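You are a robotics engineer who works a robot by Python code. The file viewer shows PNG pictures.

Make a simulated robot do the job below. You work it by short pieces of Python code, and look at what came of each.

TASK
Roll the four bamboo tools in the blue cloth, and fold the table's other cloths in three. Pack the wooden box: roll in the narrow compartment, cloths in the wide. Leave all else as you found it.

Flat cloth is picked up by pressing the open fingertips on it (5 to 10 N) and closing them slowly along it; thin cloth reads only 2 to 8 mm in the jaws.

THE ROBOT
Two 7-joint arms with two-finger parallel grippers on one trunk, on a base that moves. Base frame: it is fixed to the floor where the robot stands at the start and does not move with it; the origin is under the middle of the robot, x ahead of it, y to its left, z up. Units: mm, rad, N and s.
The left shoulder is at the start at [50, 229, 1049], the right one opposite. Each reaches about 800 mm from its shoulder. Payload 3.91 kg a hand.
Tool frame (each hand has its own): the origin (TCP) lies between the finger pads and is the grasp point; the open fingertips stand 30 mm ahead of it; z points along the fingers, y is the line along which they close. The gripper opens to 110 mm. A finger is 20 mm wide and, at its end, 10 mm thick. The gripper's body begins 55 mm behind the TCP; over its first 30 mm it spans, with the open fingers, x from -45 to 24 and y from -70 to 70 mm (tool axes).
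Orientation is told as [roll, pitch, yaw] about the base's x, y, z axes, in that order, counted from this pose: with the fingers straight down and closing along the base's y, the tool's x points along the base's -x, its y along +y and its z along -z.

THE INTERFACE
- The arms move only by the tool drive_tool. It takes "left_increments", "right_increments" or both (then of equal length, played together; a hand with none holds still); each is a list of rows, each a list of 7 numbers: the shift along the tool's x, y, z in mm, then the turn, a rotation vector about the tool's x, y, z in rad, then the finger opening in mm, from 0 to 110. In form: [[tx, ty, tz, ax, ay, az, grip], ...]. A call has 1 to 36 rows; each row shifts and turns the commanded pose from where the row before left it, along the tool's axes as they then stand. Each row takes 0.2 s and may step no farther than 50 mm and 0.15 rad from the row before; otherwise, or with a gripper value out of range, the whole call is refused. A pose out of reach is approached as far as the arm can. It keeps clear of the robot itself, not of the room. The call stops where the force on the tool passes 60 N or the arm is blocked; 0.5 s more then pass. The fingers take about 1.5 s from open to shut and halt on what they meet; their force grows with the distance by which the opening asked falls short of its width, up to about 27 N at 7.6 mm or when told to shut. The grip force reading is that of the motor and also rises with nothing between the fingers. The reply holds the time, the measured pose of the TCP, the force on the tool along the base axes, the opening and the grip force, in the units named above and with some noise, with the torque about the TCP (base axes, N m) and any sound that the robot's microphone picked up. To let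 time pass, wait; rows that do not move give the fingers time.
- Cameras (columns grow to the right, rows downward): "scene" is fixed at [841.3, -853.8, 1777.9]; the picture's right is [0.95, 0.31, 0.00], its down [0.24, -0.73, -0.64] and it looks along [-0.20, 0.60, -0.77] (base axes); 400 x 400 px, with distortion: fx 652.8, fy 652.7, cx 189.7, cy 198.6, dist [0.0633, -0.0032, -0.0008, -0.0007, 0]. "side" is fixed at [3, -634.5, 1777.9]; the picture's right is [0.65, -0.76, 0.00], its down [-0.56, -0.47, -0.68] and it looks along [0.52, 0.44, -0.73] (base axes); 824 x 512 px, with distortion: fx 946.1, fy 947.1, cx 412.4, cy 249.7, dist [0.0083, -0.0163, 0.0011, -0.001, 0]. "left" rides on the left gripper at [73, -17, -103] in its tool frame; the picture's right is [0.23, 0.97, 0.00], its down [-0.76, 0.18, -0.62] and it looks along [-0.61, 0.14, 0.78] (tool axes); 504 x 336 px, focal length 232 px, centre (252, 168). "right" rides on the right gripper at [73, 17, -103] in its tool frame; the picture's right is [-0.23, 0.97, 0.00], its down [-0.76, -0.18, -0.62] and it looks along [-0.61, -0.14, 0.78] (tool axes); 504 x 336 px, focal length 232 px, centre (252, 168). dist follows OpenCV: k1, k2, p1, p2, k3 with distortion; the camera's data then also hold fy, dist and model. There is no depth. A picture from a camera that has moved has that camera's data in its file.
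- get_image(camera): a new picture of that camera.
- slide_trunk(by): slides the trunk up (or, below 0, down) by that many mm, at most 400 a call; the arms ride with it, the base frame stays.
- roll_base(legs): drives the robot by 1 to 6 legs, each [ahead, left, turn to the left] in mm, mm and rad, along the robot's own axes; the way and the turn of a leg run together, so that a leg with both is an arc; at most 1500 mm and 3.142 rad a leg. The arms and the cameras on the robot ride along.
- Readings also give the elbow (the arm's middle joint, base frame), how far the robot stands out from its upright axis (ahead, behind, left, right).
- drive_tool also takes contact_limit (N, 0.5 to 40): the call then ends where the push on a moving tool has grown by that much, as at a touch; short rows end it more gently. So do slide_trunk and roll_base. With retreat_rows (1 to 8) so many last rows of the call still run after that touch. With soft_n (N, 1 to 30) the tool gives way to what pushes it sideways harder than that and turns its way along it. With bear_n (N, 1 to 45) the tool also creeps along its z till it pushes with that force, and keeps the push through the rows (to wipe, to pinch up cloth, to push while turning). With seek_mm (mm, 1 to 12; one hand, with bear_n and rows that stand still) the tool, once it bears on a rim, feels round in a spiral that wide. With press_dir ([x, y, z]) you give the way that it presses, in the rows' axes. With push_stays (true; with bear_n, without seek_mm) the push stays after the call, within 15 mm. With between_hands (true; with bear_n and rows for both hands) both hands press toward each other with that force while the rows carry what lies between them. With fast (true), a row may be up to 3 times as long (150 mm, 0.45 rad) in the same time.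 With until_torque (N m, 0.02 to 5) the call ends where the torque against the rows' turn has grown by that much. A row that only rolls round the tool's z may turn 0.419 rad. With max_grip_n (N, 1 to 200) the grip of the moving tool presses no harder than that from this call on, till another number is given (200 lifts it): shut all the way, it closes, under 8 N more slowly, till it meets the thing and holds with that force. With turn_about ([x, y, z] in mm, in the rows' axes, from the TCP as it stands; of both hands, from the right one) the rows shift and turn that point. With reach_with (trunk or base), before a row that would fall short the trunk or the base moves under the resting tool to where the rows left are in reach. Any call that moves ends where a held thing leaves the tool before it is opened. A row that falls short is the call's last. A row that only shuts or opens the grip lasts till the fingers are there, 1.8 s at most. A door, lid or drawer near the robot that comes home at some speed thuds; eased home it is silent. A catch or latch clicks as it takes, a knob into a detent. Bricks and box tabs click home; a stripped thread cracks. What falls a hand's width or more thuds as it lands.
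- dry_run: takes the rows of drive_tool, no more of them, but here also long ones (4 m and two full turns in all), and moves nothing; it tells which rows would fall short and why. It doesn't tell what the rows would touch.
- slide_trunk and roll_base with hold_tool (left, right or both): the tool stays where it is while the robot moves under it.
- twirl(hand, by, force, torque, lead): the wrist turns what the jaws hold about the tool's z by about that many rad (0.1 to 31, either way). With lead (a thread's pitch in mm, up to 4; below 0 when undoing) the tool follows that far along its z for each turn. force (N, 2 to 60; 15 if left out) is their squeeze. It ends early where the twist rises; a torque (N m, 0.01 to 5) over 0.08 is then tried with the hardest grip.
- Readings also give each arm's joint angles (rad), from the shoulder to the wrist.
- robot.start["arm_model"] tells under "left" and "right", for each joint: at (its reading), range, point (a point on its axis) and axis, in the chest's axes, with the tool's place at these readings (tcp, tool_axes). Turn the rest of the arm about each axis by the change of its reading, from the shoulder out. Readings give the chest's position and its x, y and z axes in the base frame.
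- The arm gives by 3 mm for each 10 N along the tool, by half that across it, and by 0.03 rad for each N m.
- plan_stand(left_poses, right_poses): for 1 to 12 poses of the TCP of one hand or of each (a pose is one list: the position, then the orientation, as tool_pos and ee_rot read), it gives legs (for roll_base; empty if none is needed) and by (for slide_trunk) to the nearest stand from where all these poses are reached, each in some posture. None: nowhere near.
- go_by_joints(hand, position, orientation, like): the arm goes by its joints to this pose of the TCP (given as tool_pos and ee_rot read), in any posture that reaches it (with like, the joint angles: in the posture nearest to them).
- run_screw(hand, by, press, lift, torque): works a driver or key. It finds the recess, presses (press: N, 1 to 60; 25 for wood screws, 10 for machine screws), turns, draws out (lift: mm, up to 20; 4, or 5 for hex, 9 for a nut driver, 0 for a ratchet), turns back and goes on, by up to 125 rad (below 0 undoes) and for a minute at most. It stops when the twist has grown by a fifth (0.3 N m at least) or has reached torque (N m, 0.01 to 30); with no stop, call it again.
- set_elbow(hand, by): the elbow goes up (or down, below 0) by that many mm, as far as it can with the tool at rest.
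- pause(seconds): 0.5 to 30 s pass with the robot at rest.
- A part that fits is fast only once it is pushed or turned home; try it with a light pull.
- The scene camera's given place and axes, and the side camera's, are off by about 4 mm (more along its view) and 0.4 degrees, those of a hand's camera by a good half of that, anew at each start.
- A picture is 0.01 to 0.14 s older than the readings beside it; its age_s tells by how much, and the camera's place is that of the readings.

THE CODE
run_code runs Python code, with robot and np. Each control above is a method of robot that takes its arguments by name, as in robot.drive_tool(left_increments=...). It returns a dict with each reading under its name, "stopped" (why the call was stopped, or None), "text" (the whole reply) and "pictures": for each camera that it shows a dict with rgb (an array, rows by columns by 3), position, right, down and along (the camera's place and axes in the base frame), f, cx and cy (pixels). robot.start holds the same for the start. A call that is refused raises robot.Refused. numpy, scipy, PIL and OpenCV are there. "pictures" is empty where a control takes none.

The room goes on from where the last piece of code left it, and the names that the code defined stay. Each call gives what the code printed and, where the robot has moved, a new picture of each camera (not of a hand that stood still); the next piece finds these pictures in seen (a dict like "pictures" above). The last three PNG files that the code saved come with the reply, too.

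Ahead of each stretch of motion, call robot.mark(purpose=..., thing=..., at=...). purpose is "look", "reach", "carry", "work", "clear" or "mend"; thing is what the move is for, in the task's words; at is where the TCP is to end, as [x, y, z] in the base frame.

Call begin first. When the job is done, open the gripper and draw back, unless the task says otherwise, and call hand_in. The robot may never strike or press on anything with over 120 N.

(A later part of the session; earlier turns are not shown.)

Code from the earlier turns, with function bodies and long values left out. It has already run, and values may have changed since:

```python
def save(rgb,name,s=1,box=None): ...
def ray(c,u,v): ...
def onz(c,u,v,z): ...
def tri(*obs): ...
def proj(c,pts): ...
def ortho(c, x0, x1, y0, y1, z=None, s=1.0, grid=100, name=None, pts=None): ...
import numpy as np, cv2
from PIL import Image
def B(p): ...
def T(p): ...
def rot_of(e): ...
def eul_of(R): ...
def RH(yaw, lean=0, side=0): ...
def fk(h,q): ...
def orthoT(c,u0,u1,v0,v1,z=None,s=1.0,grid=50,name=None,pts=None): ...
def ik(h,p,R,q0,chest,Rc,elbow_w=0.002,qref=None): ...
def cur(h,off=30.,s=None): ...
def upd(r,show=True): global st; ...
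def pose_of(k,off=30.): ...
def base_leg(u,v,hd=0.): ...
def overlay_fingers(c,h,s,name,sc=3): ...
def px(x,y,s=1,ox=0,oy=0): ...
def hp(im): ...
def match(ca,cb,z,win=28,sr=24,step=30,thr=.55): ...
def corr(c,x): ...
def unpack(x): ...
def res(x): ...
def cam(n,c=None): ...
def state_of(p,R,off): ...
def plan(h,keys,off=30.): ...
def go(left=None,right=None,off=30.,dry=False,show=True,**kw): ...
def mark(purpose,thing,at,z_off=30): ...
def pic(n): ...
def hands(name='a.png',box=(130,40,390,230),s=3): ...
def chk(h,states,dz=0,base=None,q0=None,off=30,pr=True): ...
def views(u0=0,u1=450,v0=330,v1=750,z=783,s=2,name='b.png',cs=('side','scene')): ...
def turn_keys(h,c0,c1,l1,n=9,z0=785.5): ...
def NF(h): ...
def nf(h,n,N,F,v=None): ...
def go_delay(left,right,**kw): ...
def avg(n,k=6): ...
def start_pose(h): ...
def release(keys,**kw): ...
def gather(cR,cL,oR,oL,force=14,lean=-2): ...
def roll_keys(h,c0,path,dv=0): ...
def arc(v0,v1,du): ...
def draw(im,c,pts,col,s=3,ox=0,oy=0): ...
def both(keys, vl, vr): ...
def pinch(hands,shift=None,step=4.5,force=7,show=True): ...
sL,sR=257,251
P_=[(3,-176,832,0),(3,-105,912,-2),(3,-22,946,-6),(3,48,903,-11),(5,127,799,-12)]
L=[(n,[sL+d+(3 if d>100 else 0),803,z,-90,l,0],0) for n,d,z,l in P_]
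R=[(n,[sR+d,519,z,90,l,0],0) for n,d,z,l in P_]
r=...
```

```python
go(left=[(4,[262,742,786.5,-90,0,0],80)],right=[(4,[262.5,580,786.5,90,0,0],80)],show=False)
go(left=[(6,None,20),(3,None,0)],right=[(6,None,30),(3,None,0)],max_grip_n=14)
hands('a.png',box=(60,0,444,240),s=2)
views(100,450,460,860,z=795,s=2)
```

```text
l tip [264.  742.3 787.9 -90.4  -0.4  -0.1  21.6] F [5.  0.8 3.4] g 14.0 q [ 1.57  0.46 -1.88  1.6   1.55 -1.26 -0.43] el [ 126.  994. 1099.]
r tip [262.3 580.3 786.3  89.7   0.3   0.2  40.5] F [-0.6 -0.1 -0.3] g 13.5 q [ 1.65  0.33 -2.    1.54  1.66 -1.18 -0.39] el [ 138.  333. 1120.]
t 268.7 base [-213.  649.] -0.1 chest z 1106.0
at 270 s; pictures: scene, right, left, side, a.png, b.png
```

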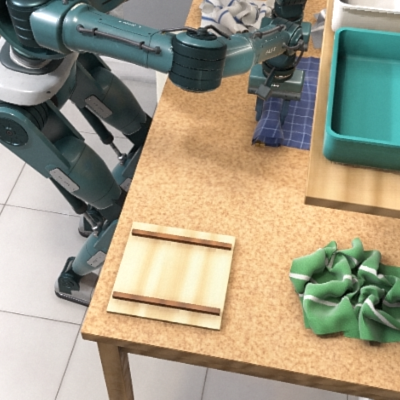

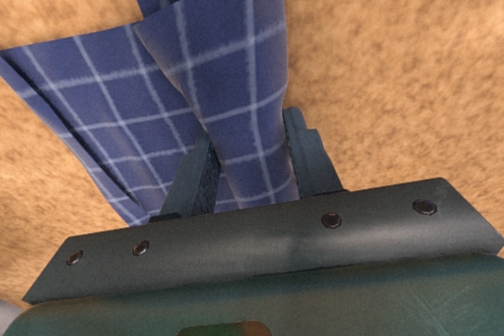

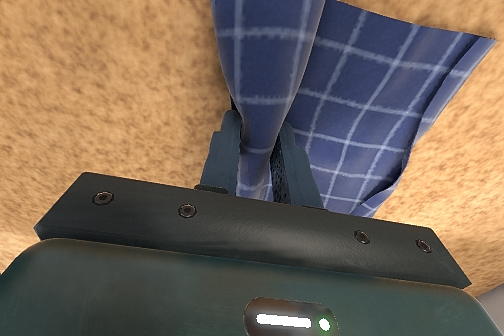

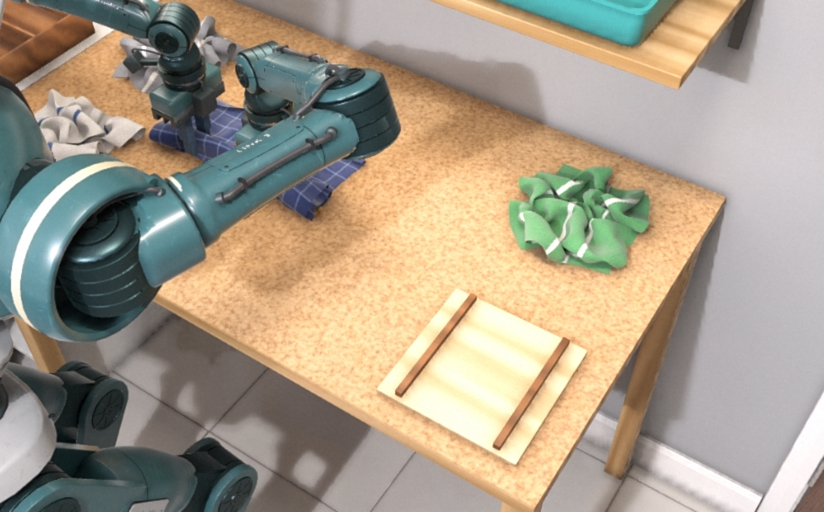

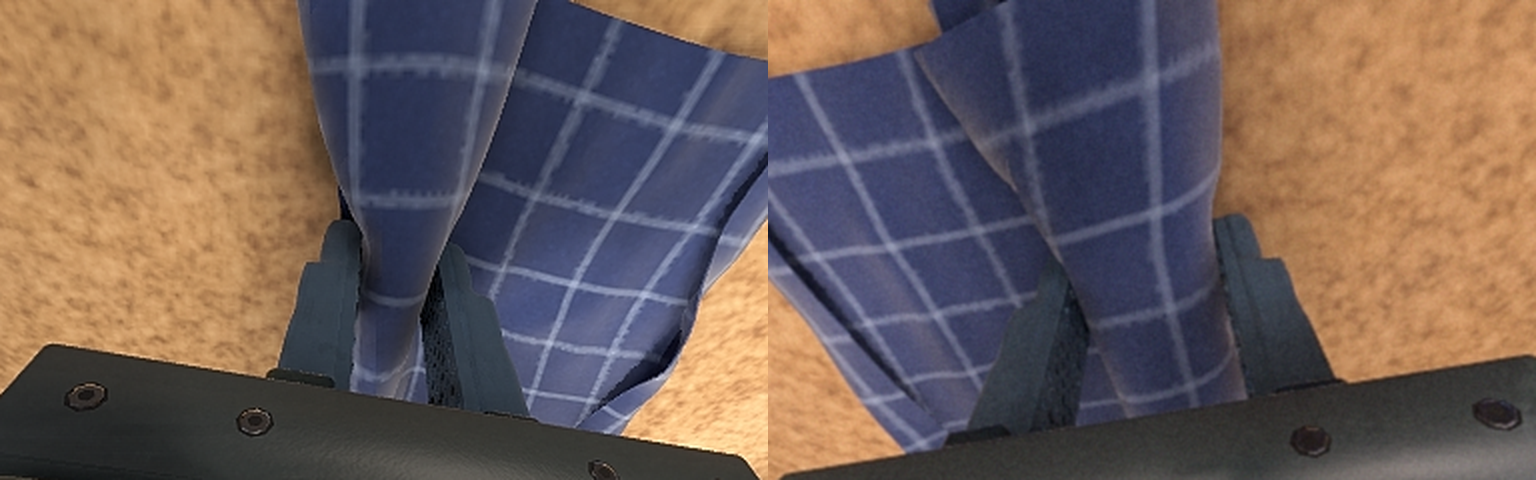

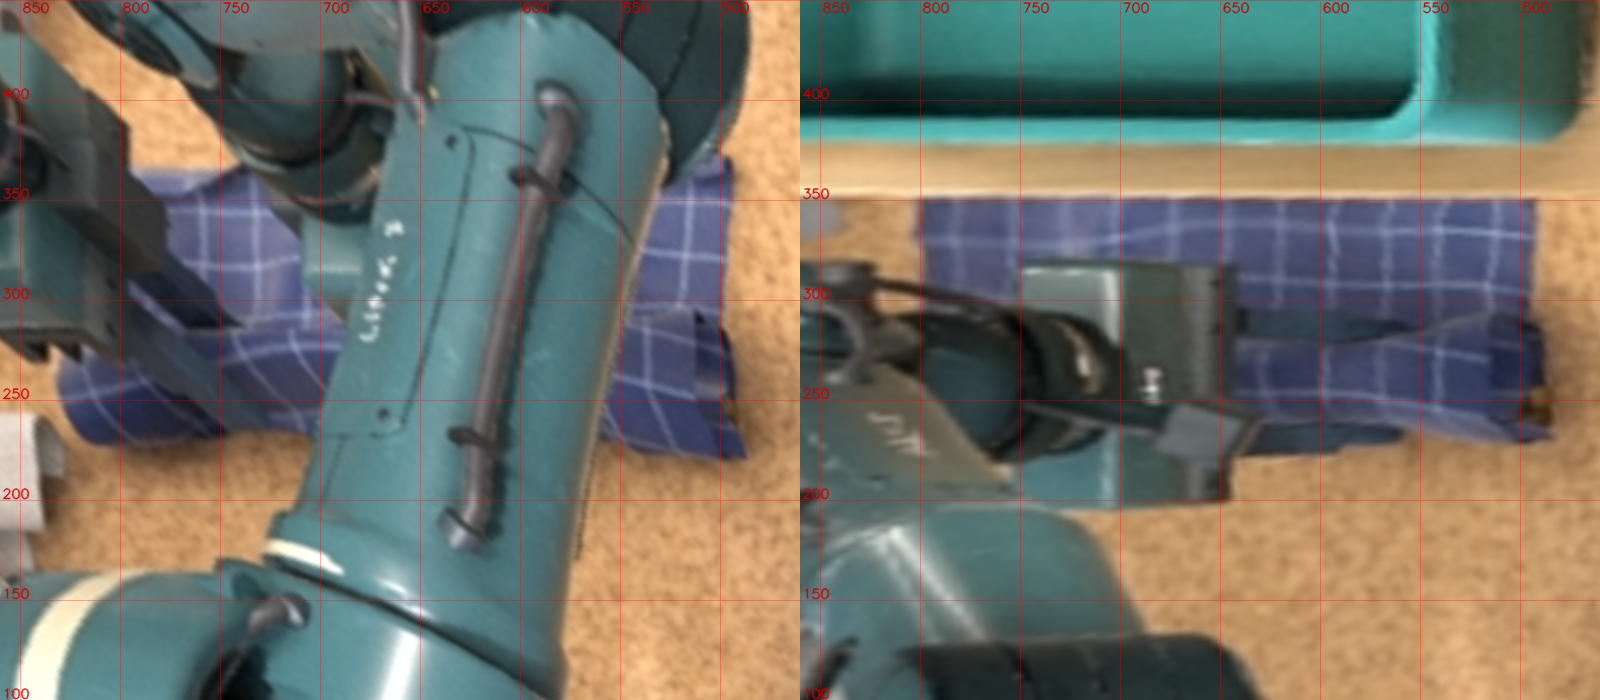

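```python
def step3(uf,lf):
    P_=[(3,262,845,0),(2,272,880,0),(3,345,858,lf*.4),(2,uf-22,820,lf*.8),(3,uf,794,lf)]
    return dict(left=[(n,[u,742,z,-90,l,0],0) for n,u,z,l in P_],right=[(n,[u+.5,580,z,90,l,0],0) for n,u,z,l in P_])
for uf,lf in ((400,0),(410,-4),(420,-6)):
    print(uf,lf);go(**step3(uf,lf),dry=True)
```

```text
400 0
13 rows, max step 30.2 0.002
every row is in reach
410 -4
13 rows, max step 30.3 0.015
every row is in reach
420 -6
13 rows, max step 34.7 0.022
every row is in reach
at 275 s; pictures: scene, side
```

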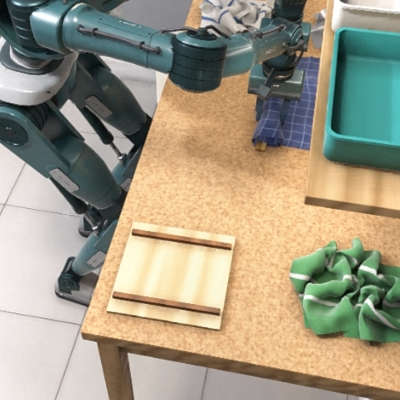

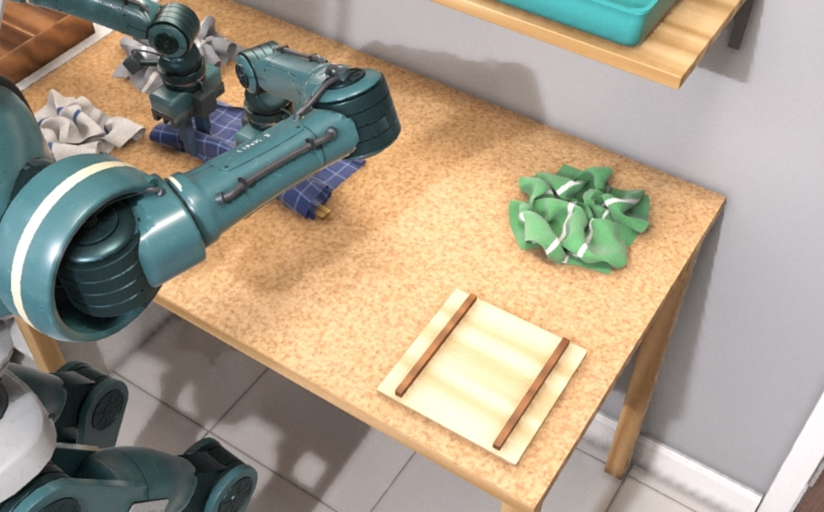

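```python
mark('work','roll of blue cloth',[415,580,790])
P_=[(2,262,842,0),(2,272,880,0),(3,345,858,-2),(2,393,820,-3),(3,414,790.5,-4)]
go(left=[(n,[u,742,z+1,-90,l,0],0) for n,u,z,l in P_],right=[(n,[u+.5,580,z,90,l,0],0) for n,u,z,l in P_])
pl,pr_,ps=pic('left'),pic('right'),pic('side')
r=release(dict(left=[(4,[414,742,792.5,-90,-4,0],64)],right=[(4,[414.5,580,792.5,90,-4,0],70)]))
Image.fromarray(np.hstack([pl['rgb'],pr_['rgb']])).save('a.png')
views(200,520,420,860,z=795,s=2)
```

```text
l tip [412.6 743.  790.9 -89.6  -4.   -0.1  19.7] F [-0.5 -0.4  0. ] g 12.3 q [ 1.48  0.14 -1.78  0.76  1.63 -1.3  -0.93] el [ 148.  898. 1074.]
r tip [414.2 581.  791.3  90.1  -3.9  -0.2  40.7] F [-0.6  0.2  1. ] g 13.2 q [ 1.5   0.02 -1.88  0.64  1.75 -1.27 -0.96] el [ 149.  428. 1078.]
t 277.7 base [-213.  649.] -0.1 chest z 1105.9
l tip [414.7 742.7 792.6 -89.6  -3.9  -0.3  64. ] F [ 0.   0.2 -0.3] g 0.0 q [ 1.48  0.13 -1.78  0.74  1.63 -1.3  -0.94] el [ 148.  894. 1074.]
r tip [414.8 579.7 791.5  90.   -3.9   0.2  69.9] F [-1.  -0.6 -0.4] g 0.0 q [ 1.5   0.01 -1.89  0.64  1.74 -1.28 -0.96] el [ 149.  430. 1078.]
t 279.7 base [-213.  649.] -0.1 chest z 1105.8
at 280 s; pictures: scene, right, left, side, a.png, b.png
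```

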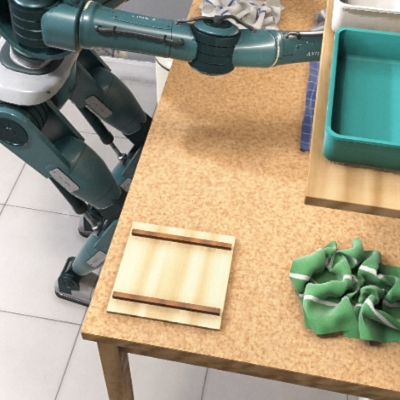

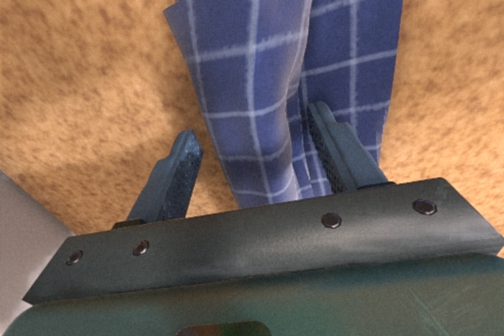

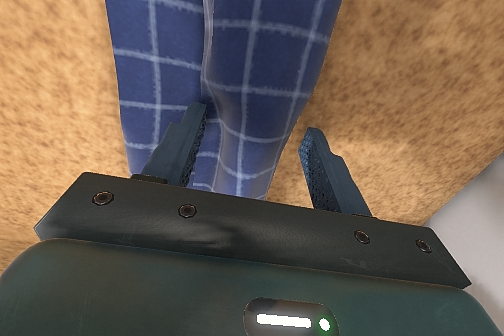

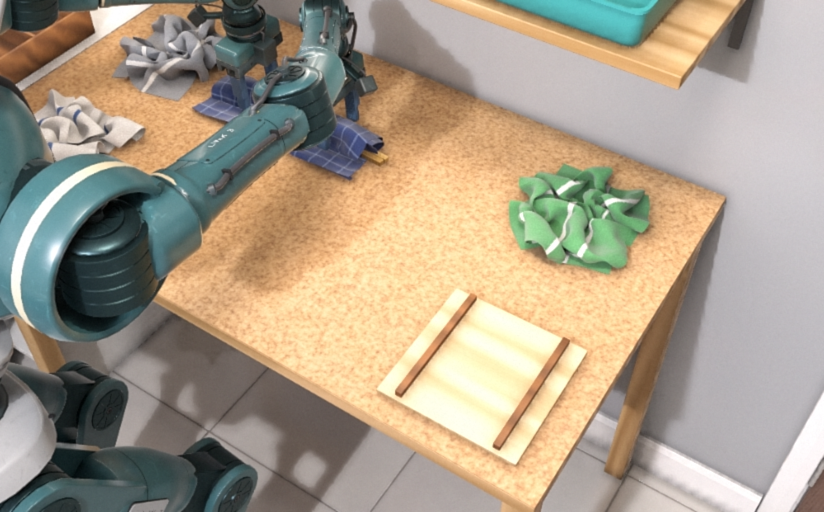

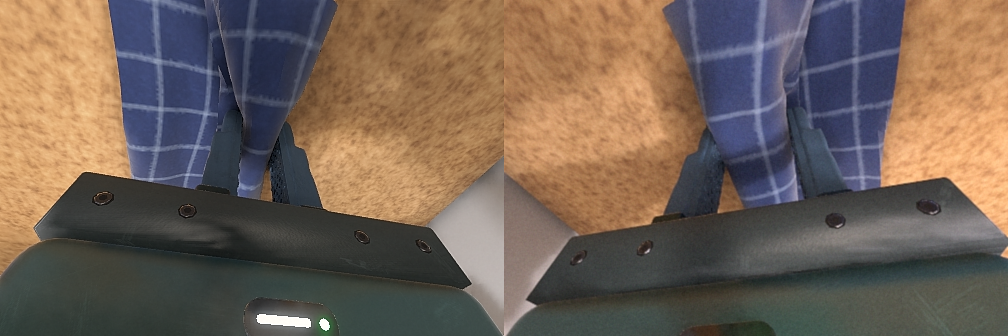

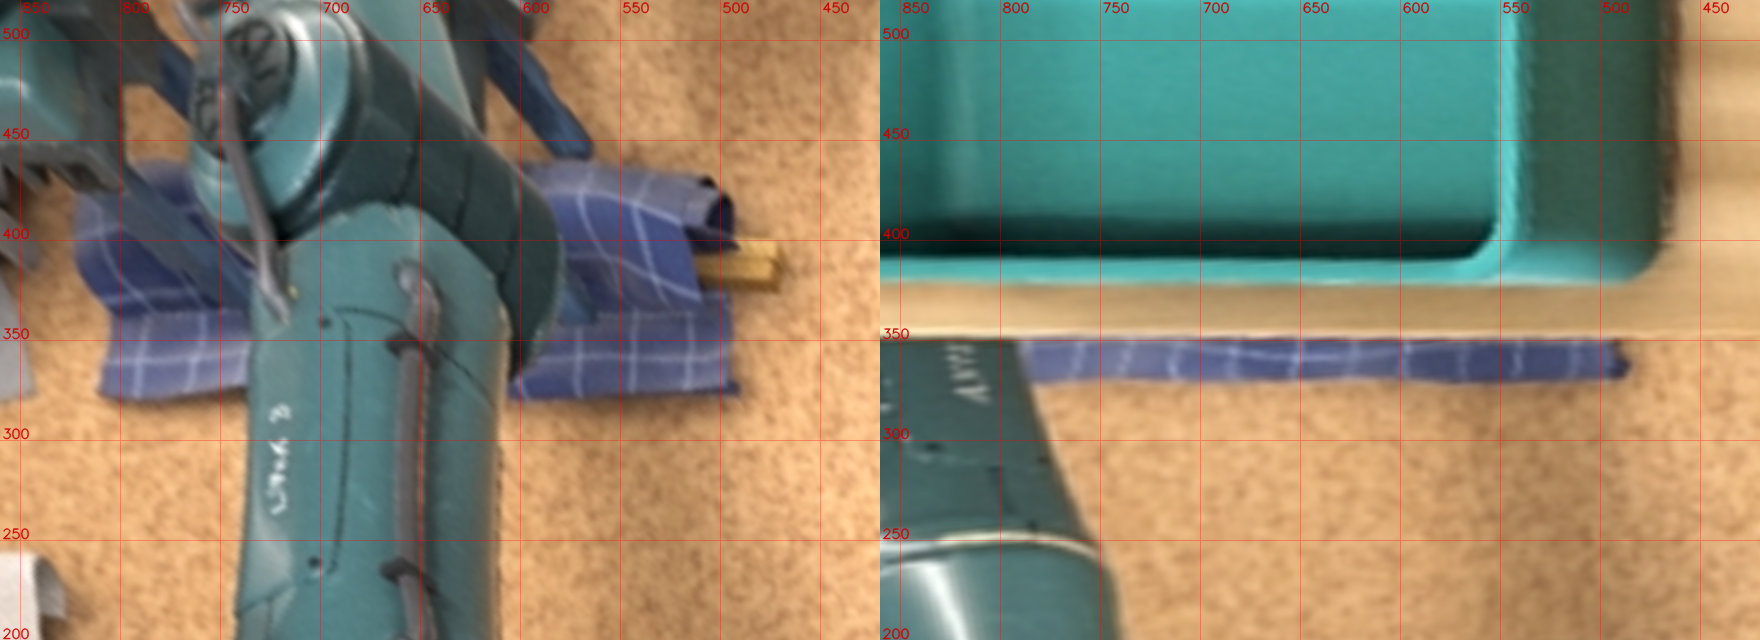

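```python
mark('mend','bamboo sticks',[402,450,795])
K=dict(right=[(3,[412,574,838,90,-5,0],62),(5,[403,465,836,90,-11,-7],12),(3,[402,448,800,90,-12,-8],4)])
r=go(**K,dry=True)
if 'every row' in r['text']:
    go(**K,max_grip_n=200)
    c=pic('right');save(c['rgb'],'a.png',4,box=(130,60,390,230))
    Image.fromarray(np.hstack([orthoT(pic('left'),300,480,680,860,z=800,s=4,grid=25),orthoT(c,300,480,430,610,z=790,s=4,grid=25)])).save('c.png')
    orthoT(avg('side'),280,480,440,860,z=790,s=3,grid=25,name='b.png')
```

```text
11 rows, max step 30.6 0.043
every row is in reach
l tip [414.7 742.7 792.5 -89.6  -3.9  -0.3  64. ] F [-0.2  0.1 -0.1] g 0.1 q [ 1.48  0.13 -1.78  0.74  1.63 -1.3  -0.94] el [ 148.  894. 1074.]
r tip [401.7 448.  799.8  90.1 -11.8  -8.    4. ] F [-0.5 -0.2 -0.3] g 0.1 q [ 1.57  0.56 -1.89  1.2   1.69 -1.02 -0.97] el [ 112.  267. 1099.]
t 282.5 base [-213.  649.] -0.1 chest z 1105.8
at 282 s; pictures: scene, right, side, a.png, c.png, b.png
```

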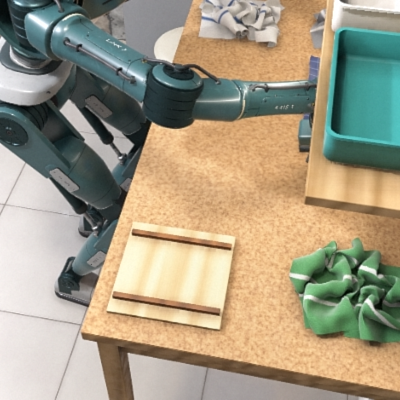

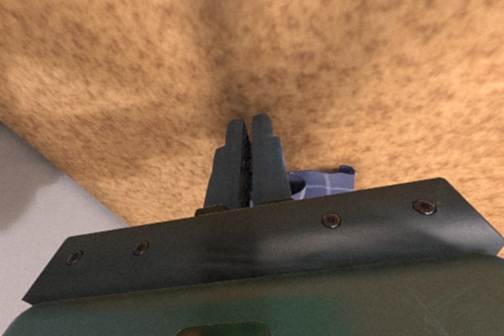

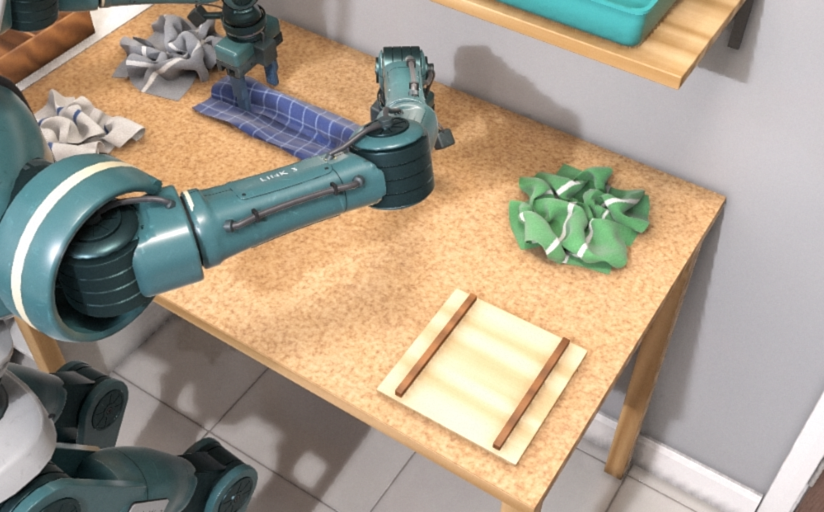

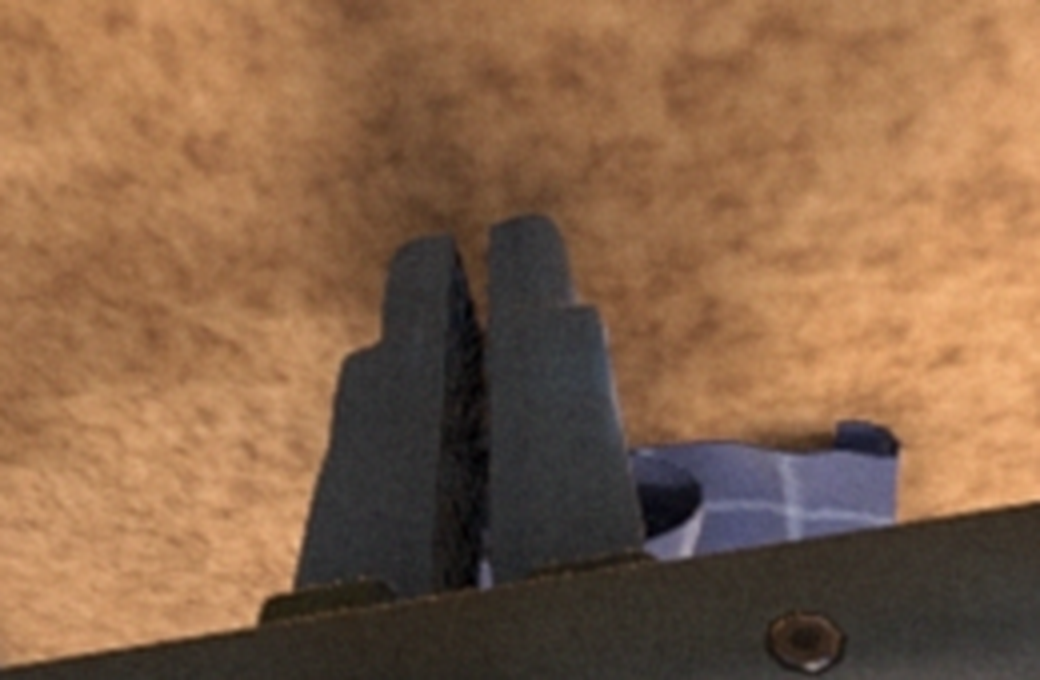

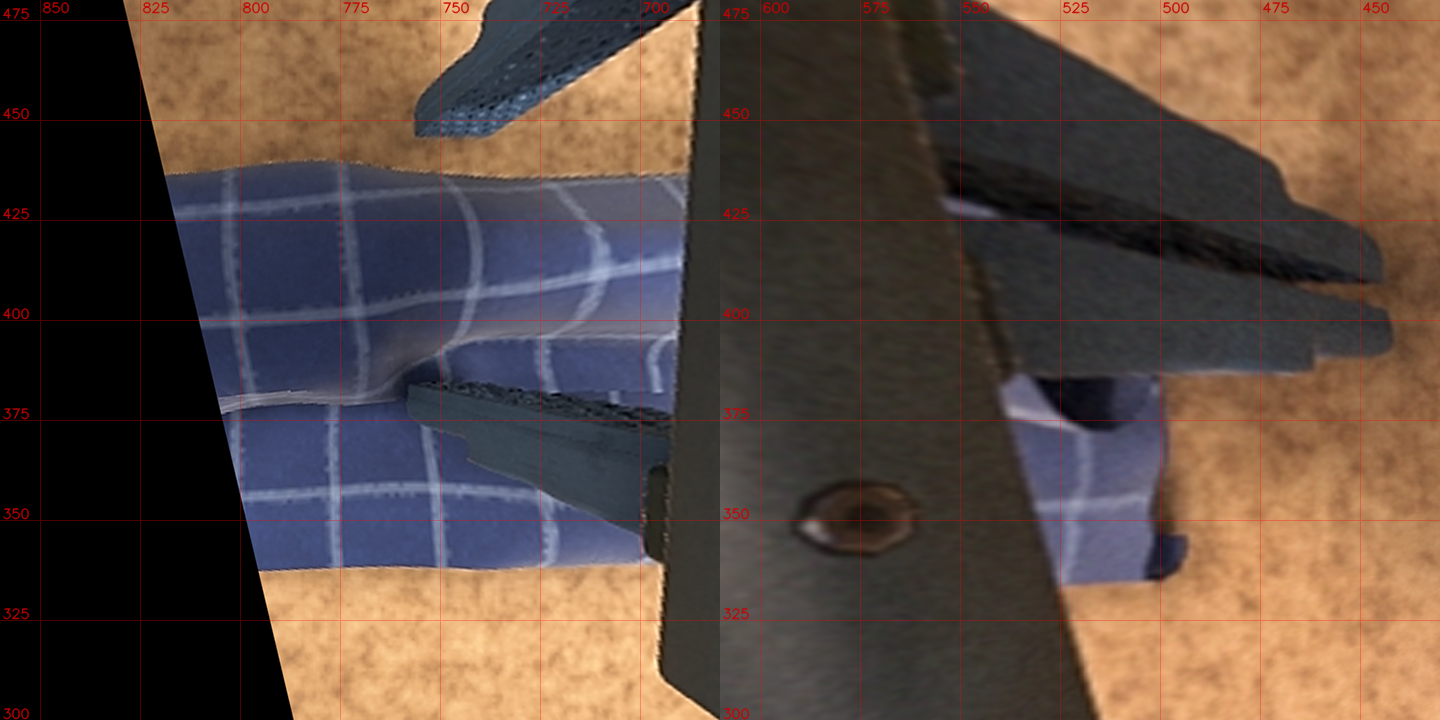

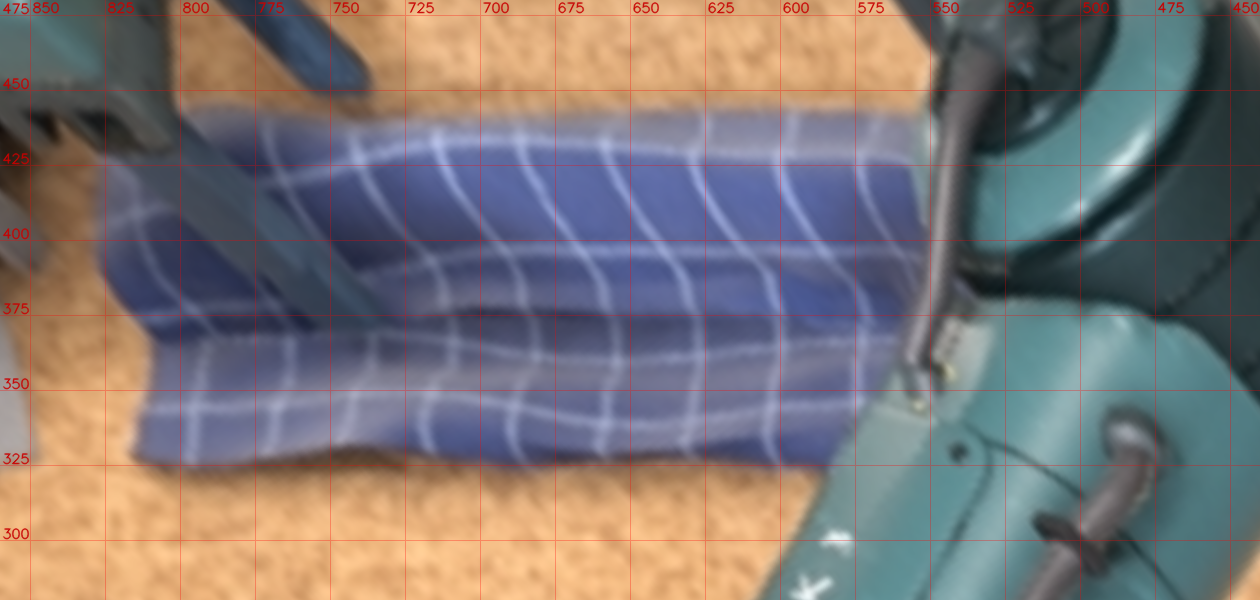

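```python
go(left=[(2,[415,746,798.5,-90,-4,0],50),(3,None,21)],right=[(3,[403,456,788,90,-12,-8],4),(2,[403,461,787.5,90,-12,-8],4)])
go(right=[(6,[405,503,788.5,90,-12,-8],4)],contact_limit=4)
pl,pr_,ps=pic('left'),pic('right'),pic('side')
vr=cur('right')[1]
r=release(dict(left=[(3,[415,746,800,-90,-4,0],50),(3,[400,760,838,-90,-4,0],50)],right=[(3,[403,vr-22,795,90,-12,-8],10),(3,[385,vr-18,834,90,-8,-4],34)]))
Image.fromarray(np.hstack([pl['rgb'],pr_['rgb']])).save('a.png')
Image.fromarray(np.hstack([orthoT(pic('left'),300,480,680,860,z=790,s=4,grid=25),orthoT(pic('right'),300,480,430,610,z=790,s=4,grid=25)])).save('c.png')
orthoT(avg('side'),280,480,440,860,z=790,s=3,grid=25,name='b.png')
```

```text
l tip [414.6 745.3 798.7 -90.1  -3.9   0.3  29.2] F [-0.4 -0.  -0.6] g 0.0 q [ 1.51  0.14 -1.82  0.76  1.68 -1.29 -0.95] el [ 148.  900. 1081.]
r tip [403.3 461.4 787.7  90.3 -11.8  -7.9   4. ] F [-0.6 -0.4 -0.7] g 0.0 q [ 1.54  0.52 -1.89  1.18  1.67 -1.01 -0.95] el [ 117.  277. 1092.]
t 284.0 base [-213.  649.] -0.1 chest z 1105.9
STOPPED: stopped in row 3 (right hand): the force on the tool changed by as much as was asked; the commanded pose now lies on the row's line, as far along as the tool got
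l tip [414.4 745.4 798.2 -90.1  -3.9   0.3  20.2] F [-0.1  0.4  0. ] g 0.3 q [ 1.51  0.14 -1.82  0.76  1.68 -1.29 -0.95] el [ 148.  900. 1081.]
r tip [403.8 467.5 787.3  90.3 -11.8  -7.9   4. ] F [-0.3 -0.3 -0.8] g 0.1 q [ 1.56  0.5  -1.92  1.17  1.69 -1.   -0.94] el [ 119.  282. 1095.]
t 285.3 base [-213.  649.] -0.1 chest z 1105.5
l tip [400.9 760.  837.9 -90.   -4.    0.3  50. ] F [-0.2 -0.1 -0.2] g 0.1 q [ 1.59  0.26 -1.79  0.96  1.67 -1.34 -0.87] el [ 145.  934. 1106.]
r tip [384.8 448.9 834.1  90.1  -8.2  -4.2  34. ] F [-0.6 -0.3 -0.8] g 0.0 q [ 1.66  0.56 -1.9   1.25  1.7  -1.16 -0.9 ] el [ 113.  268. 1122.]
t 287.0 base [-213.  649.] -0.1 chest z 1105.5
at 287 s; pictures: scene, right, left, side, a.png, c.png, b.png
```

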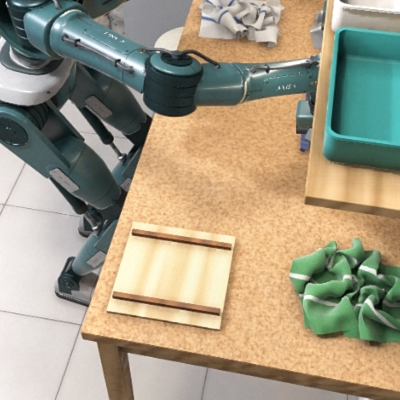

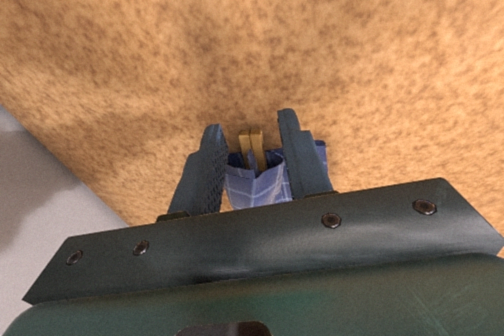

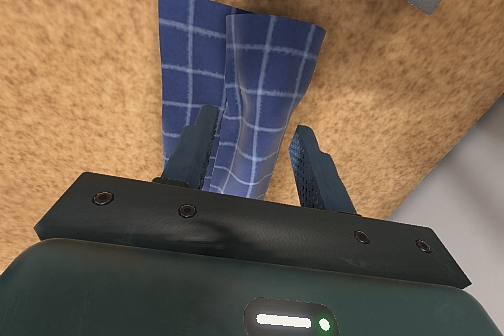

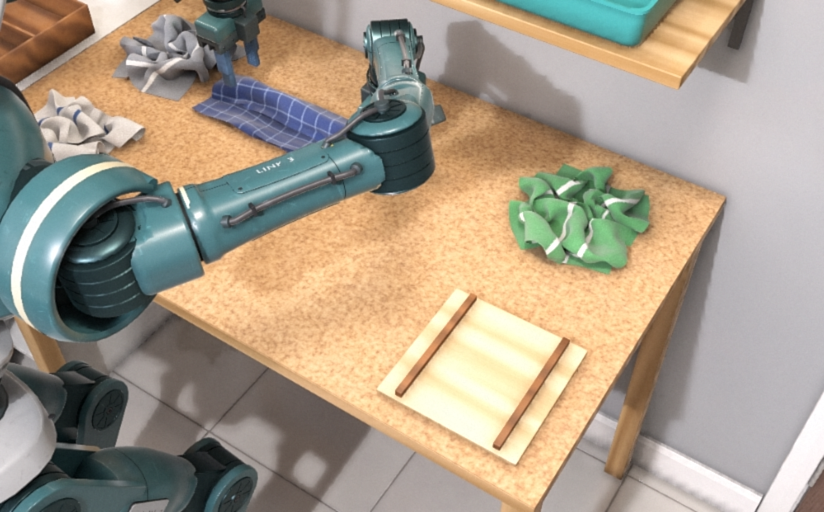

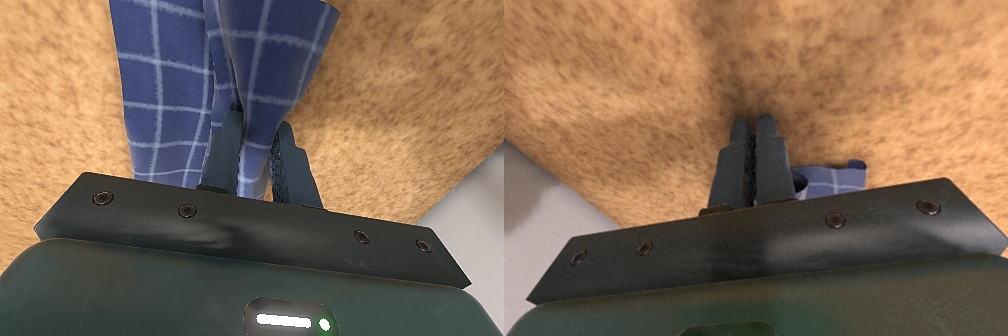

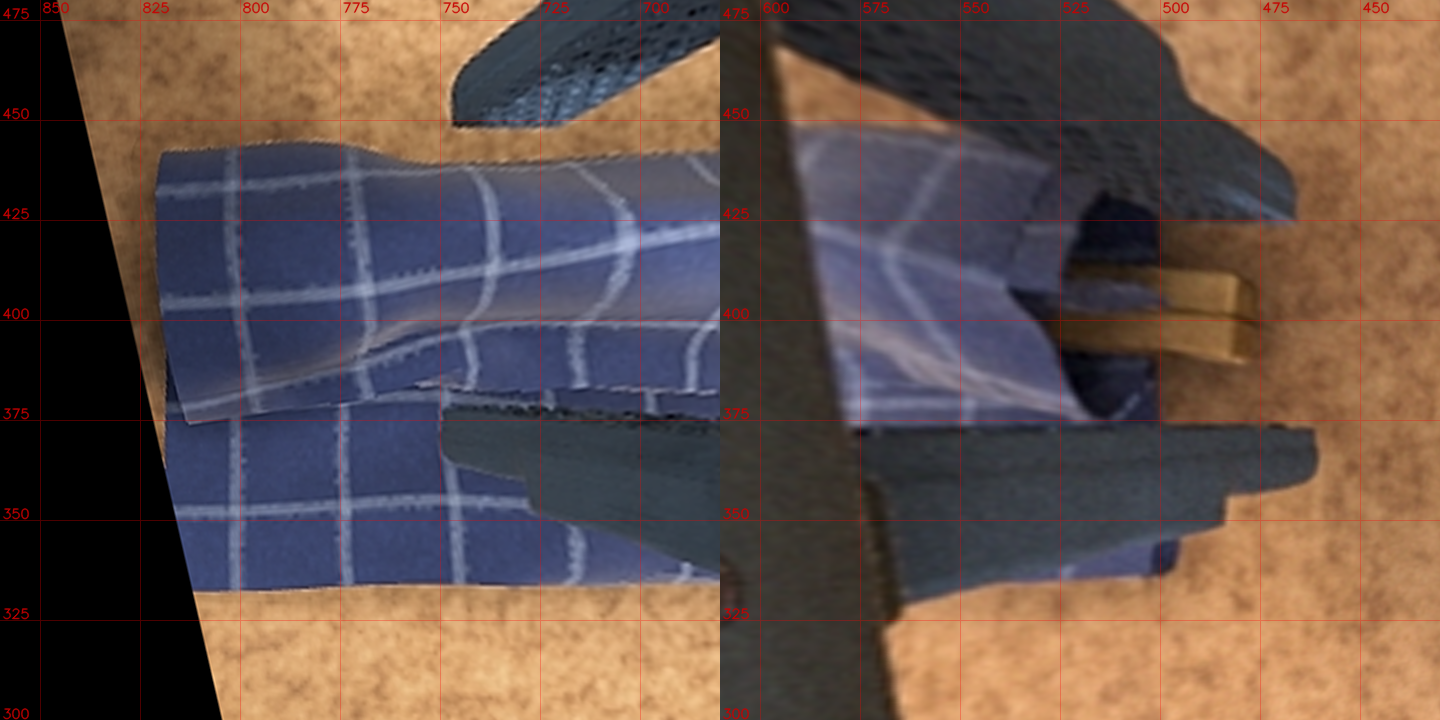

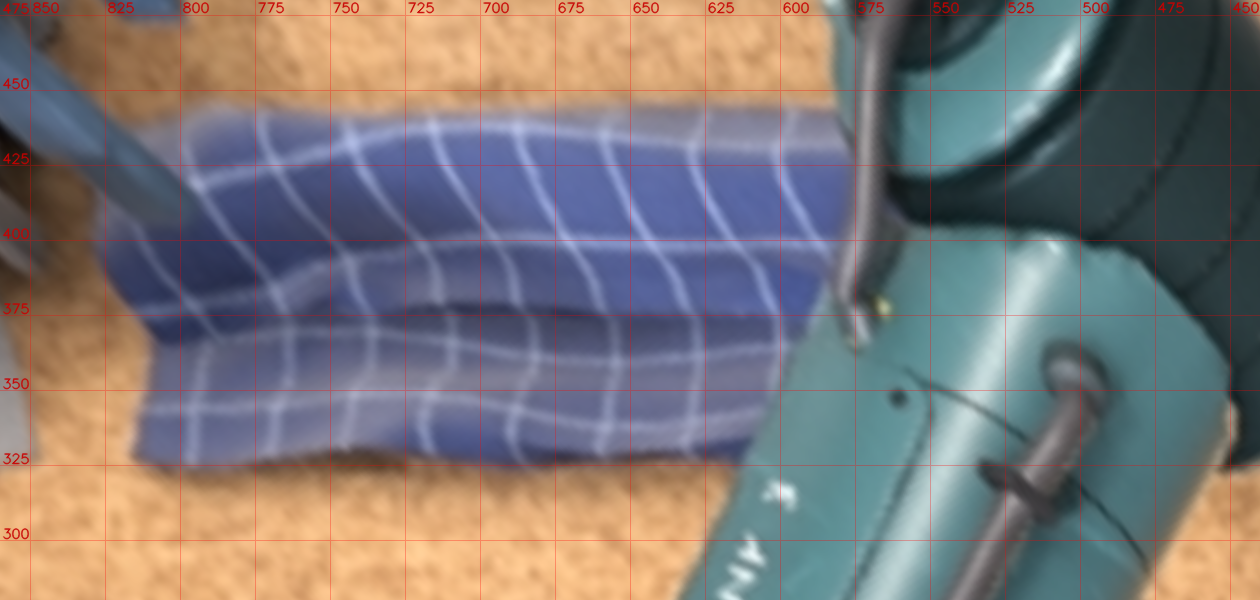

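```python
mark('mend','bamboo sticks',[400,503,787])
go(left=[(6,[350,800,803,-90,0,0],34)],right=[(3,[398,452,808,90,-4,-3],10),(3,[399.5,460,787,90,-3,-3],3)])
go(right=[(3,[400,480,787,90,-3,-3],3)],contact_limit=12)
Image.fromarray(np.hstack([orthoT(pic('left'),300,480,680,860,z=790,s=4,grid=25),orthoT(pic('right'),300,480,430,610,z=790,s=4,grid=25)])).save('c.png')
```

```text
l tip [348.9 800.5 803.  -90.1  -0.2  -0.1  33.6] F [ 0.   0.  -0.1] g 0.1 q [ 1.57  0.45 -1.84  1.24  1.65 -1.31 -0.79] el [ 128.  990. 1098.]
r tip [400.1 460.3 787.4  90.1  -3.3  -3.    3.6] F [-0.7 -0.2 -0.4] g 0.0 q [ 1.56  0.39 -1.93  0.97  1.78 -1.19 -1.03] el [ 133.  315. 1093.]
t 288.8 base [-213.  649.] -0.1 chest z 1104.8
l tip [349.  800.2 803.2 -90.1  -0.2  -0.1  33.6] F [-0.1 -0.1 -0.2] g 0.1 q [ 1.57  0.45 -1.84  1.24  1.66 -1.31 -0.79] el [ 128.  990. 1098.]
r tip [399.6 479.8 787.1  90.1  -3.3  -3.    3.6] F [-0.8 -1.4 -0.5] g 0.1 q [ 1.55  0.35 -1.92  0.96  1.78 -1.19 -1.  ] el [ 136.  326. 1092.]
t 290.0 base [-213.  649.] -0.1 chest z 1104.8
at 290 s; pictures: scene, right, left, side, c.png
```

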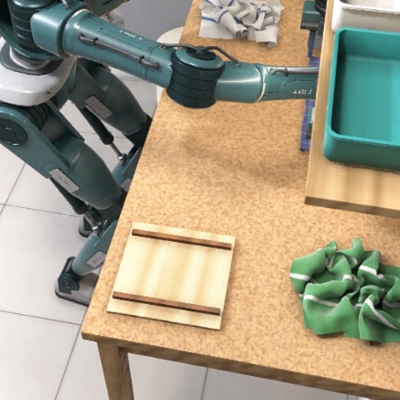

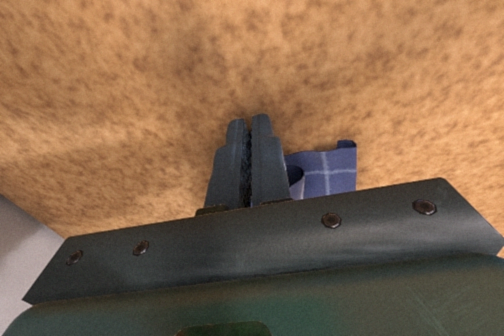

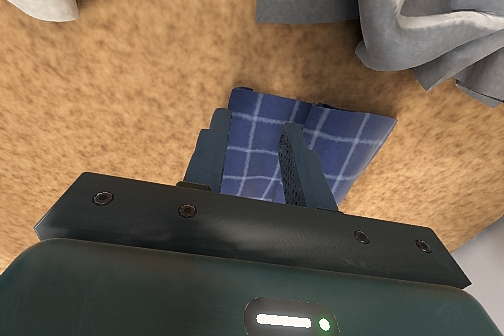

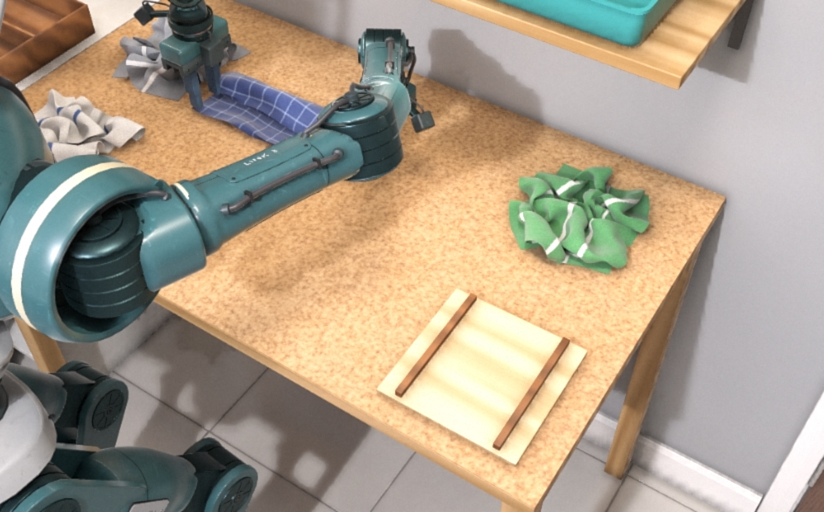

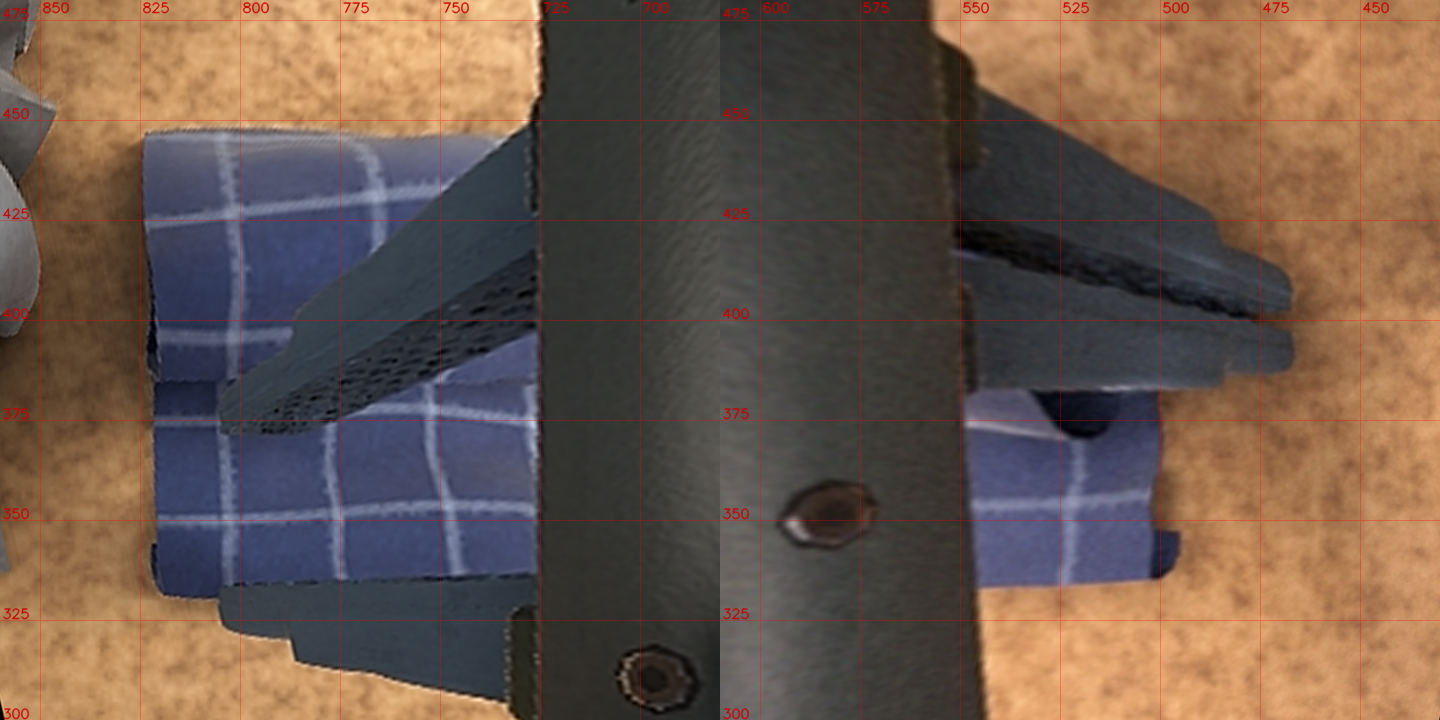

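```python
go(right=[(4,[401,503,788.5,90,-3,-3],3)],contact_limit=12)
Image.fromarray(np.hstack([orthoT(pic('left'),300,480,680,860,z=790,s=4,grid=25),orthoT(pic('right'),300,480,430,610,z=790,s=4,grid=25)])).save('c.png')
```

```text
l tip [349.  800.2 803.2 -90.1  -0.2  -0.1  33.6] F [-0.2  0.1 -0.1] g 0.0 q [ 1.57  0.45 -1.84  1.24  1.66 -1.31 -0.79] el [ 128.  990. 1098.]
r tip [401.1 503.2 788.1  90.1  -2.7  -2.9   3.6] F [-0.8 -0.9 -0.4] g 0.0 q [ 1.54  0.29 -1.9   0.92  1.78 -1.22 -0.98] el [ 142.  345. 1089.]
t 291.4 base [-213.  649.] -0.1 chest z 1104.7
at 291 s; pictures: scene, right, side, c.png
```

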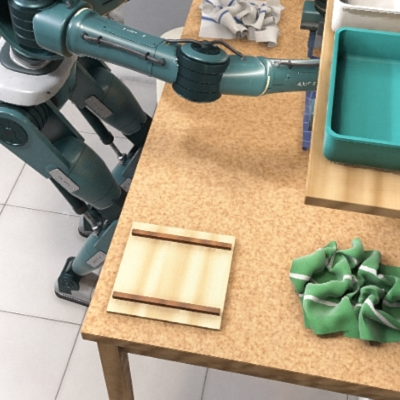

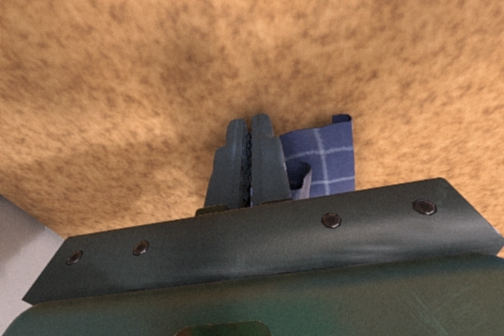

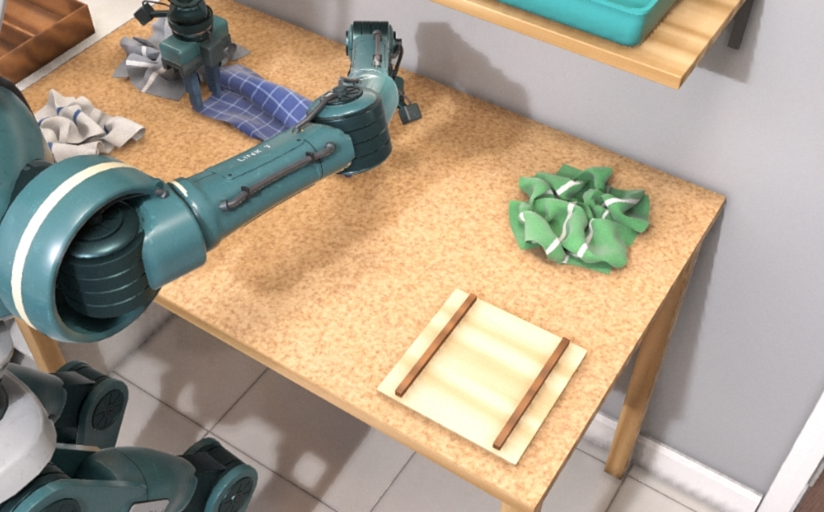

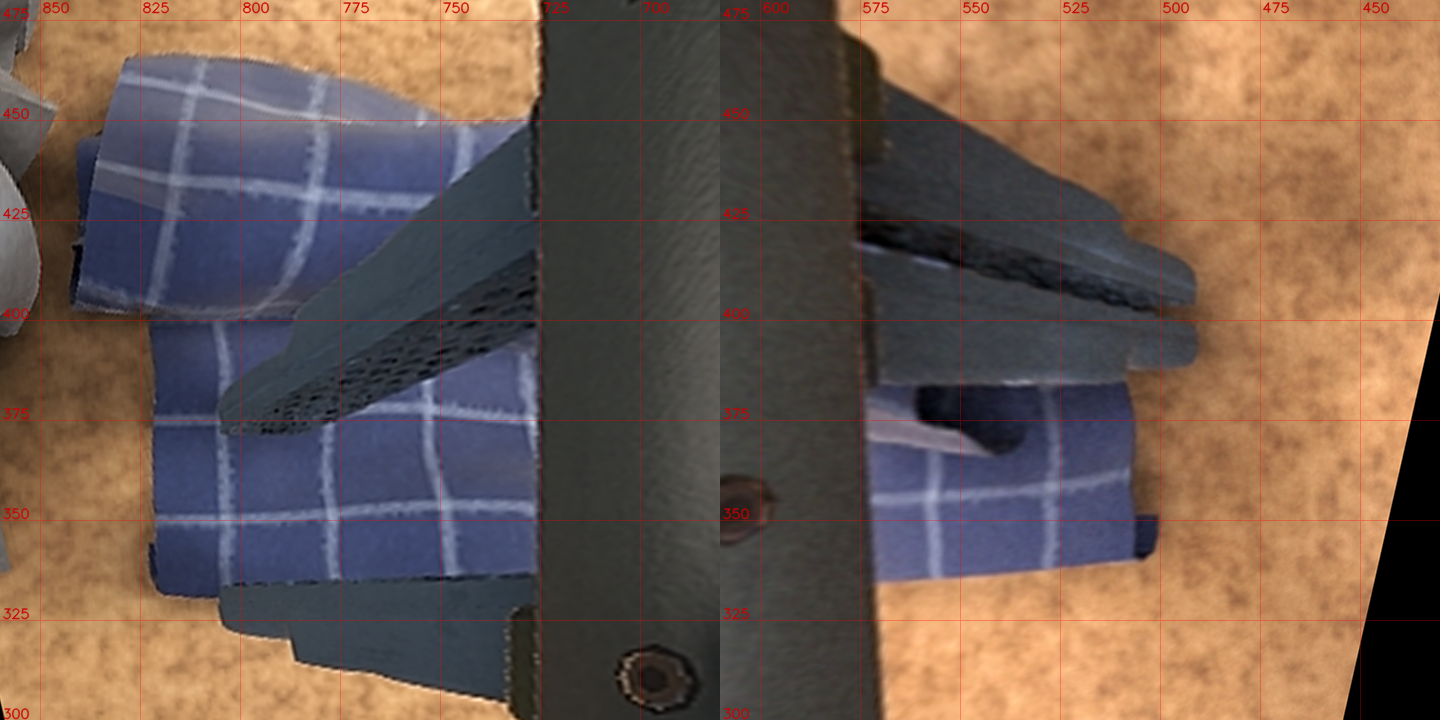

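```python
mark('reach','blue cloth',[352,522,805])
go(right=[(2,[399,490,793,90,-3,-3],6),(3,[375,488,826,90,-2,-1],34)])
c=pic('right');save(c['rgb'],'a.png',4,box=(130,60,390,230))
Image.fromarray(np.hstack([orthoT(pic('left'),300,480,680,860,z=790,s=4,grid=25),orthoT(c,300,480,450,630,z=790,s=4,grid=25)])).save('c.png')
orthoT(avg('side'),280,480,440,860,z=790,s=3,grid=25,name='b.png')
```

```text
l tip [348.9 800.3 803.1 -90.1  -0.1  -0.1  33.6] F [-0.1  0.1 -0.4] g 0.1 q [ 1.56  0.45 -1.84  1.24  1.65 -1.31 -0.79] el [ 128.  990. 1097.]
r tip [374.3 487.6 826.1  89.8  -2.1  -1.2  33.8] F [-0.7 -0.1 -0.8] g 0.1 q [ 1.65  0.4  -1.93  1.14  1.77 -1.26 -0.87] el [ 131.  312. 1121.]
t 292.8 base [-213.  649.] -0.1 chest z 1104.5
at 293 s; pictures: scene, right, side, a.png, c.png, b.png
```

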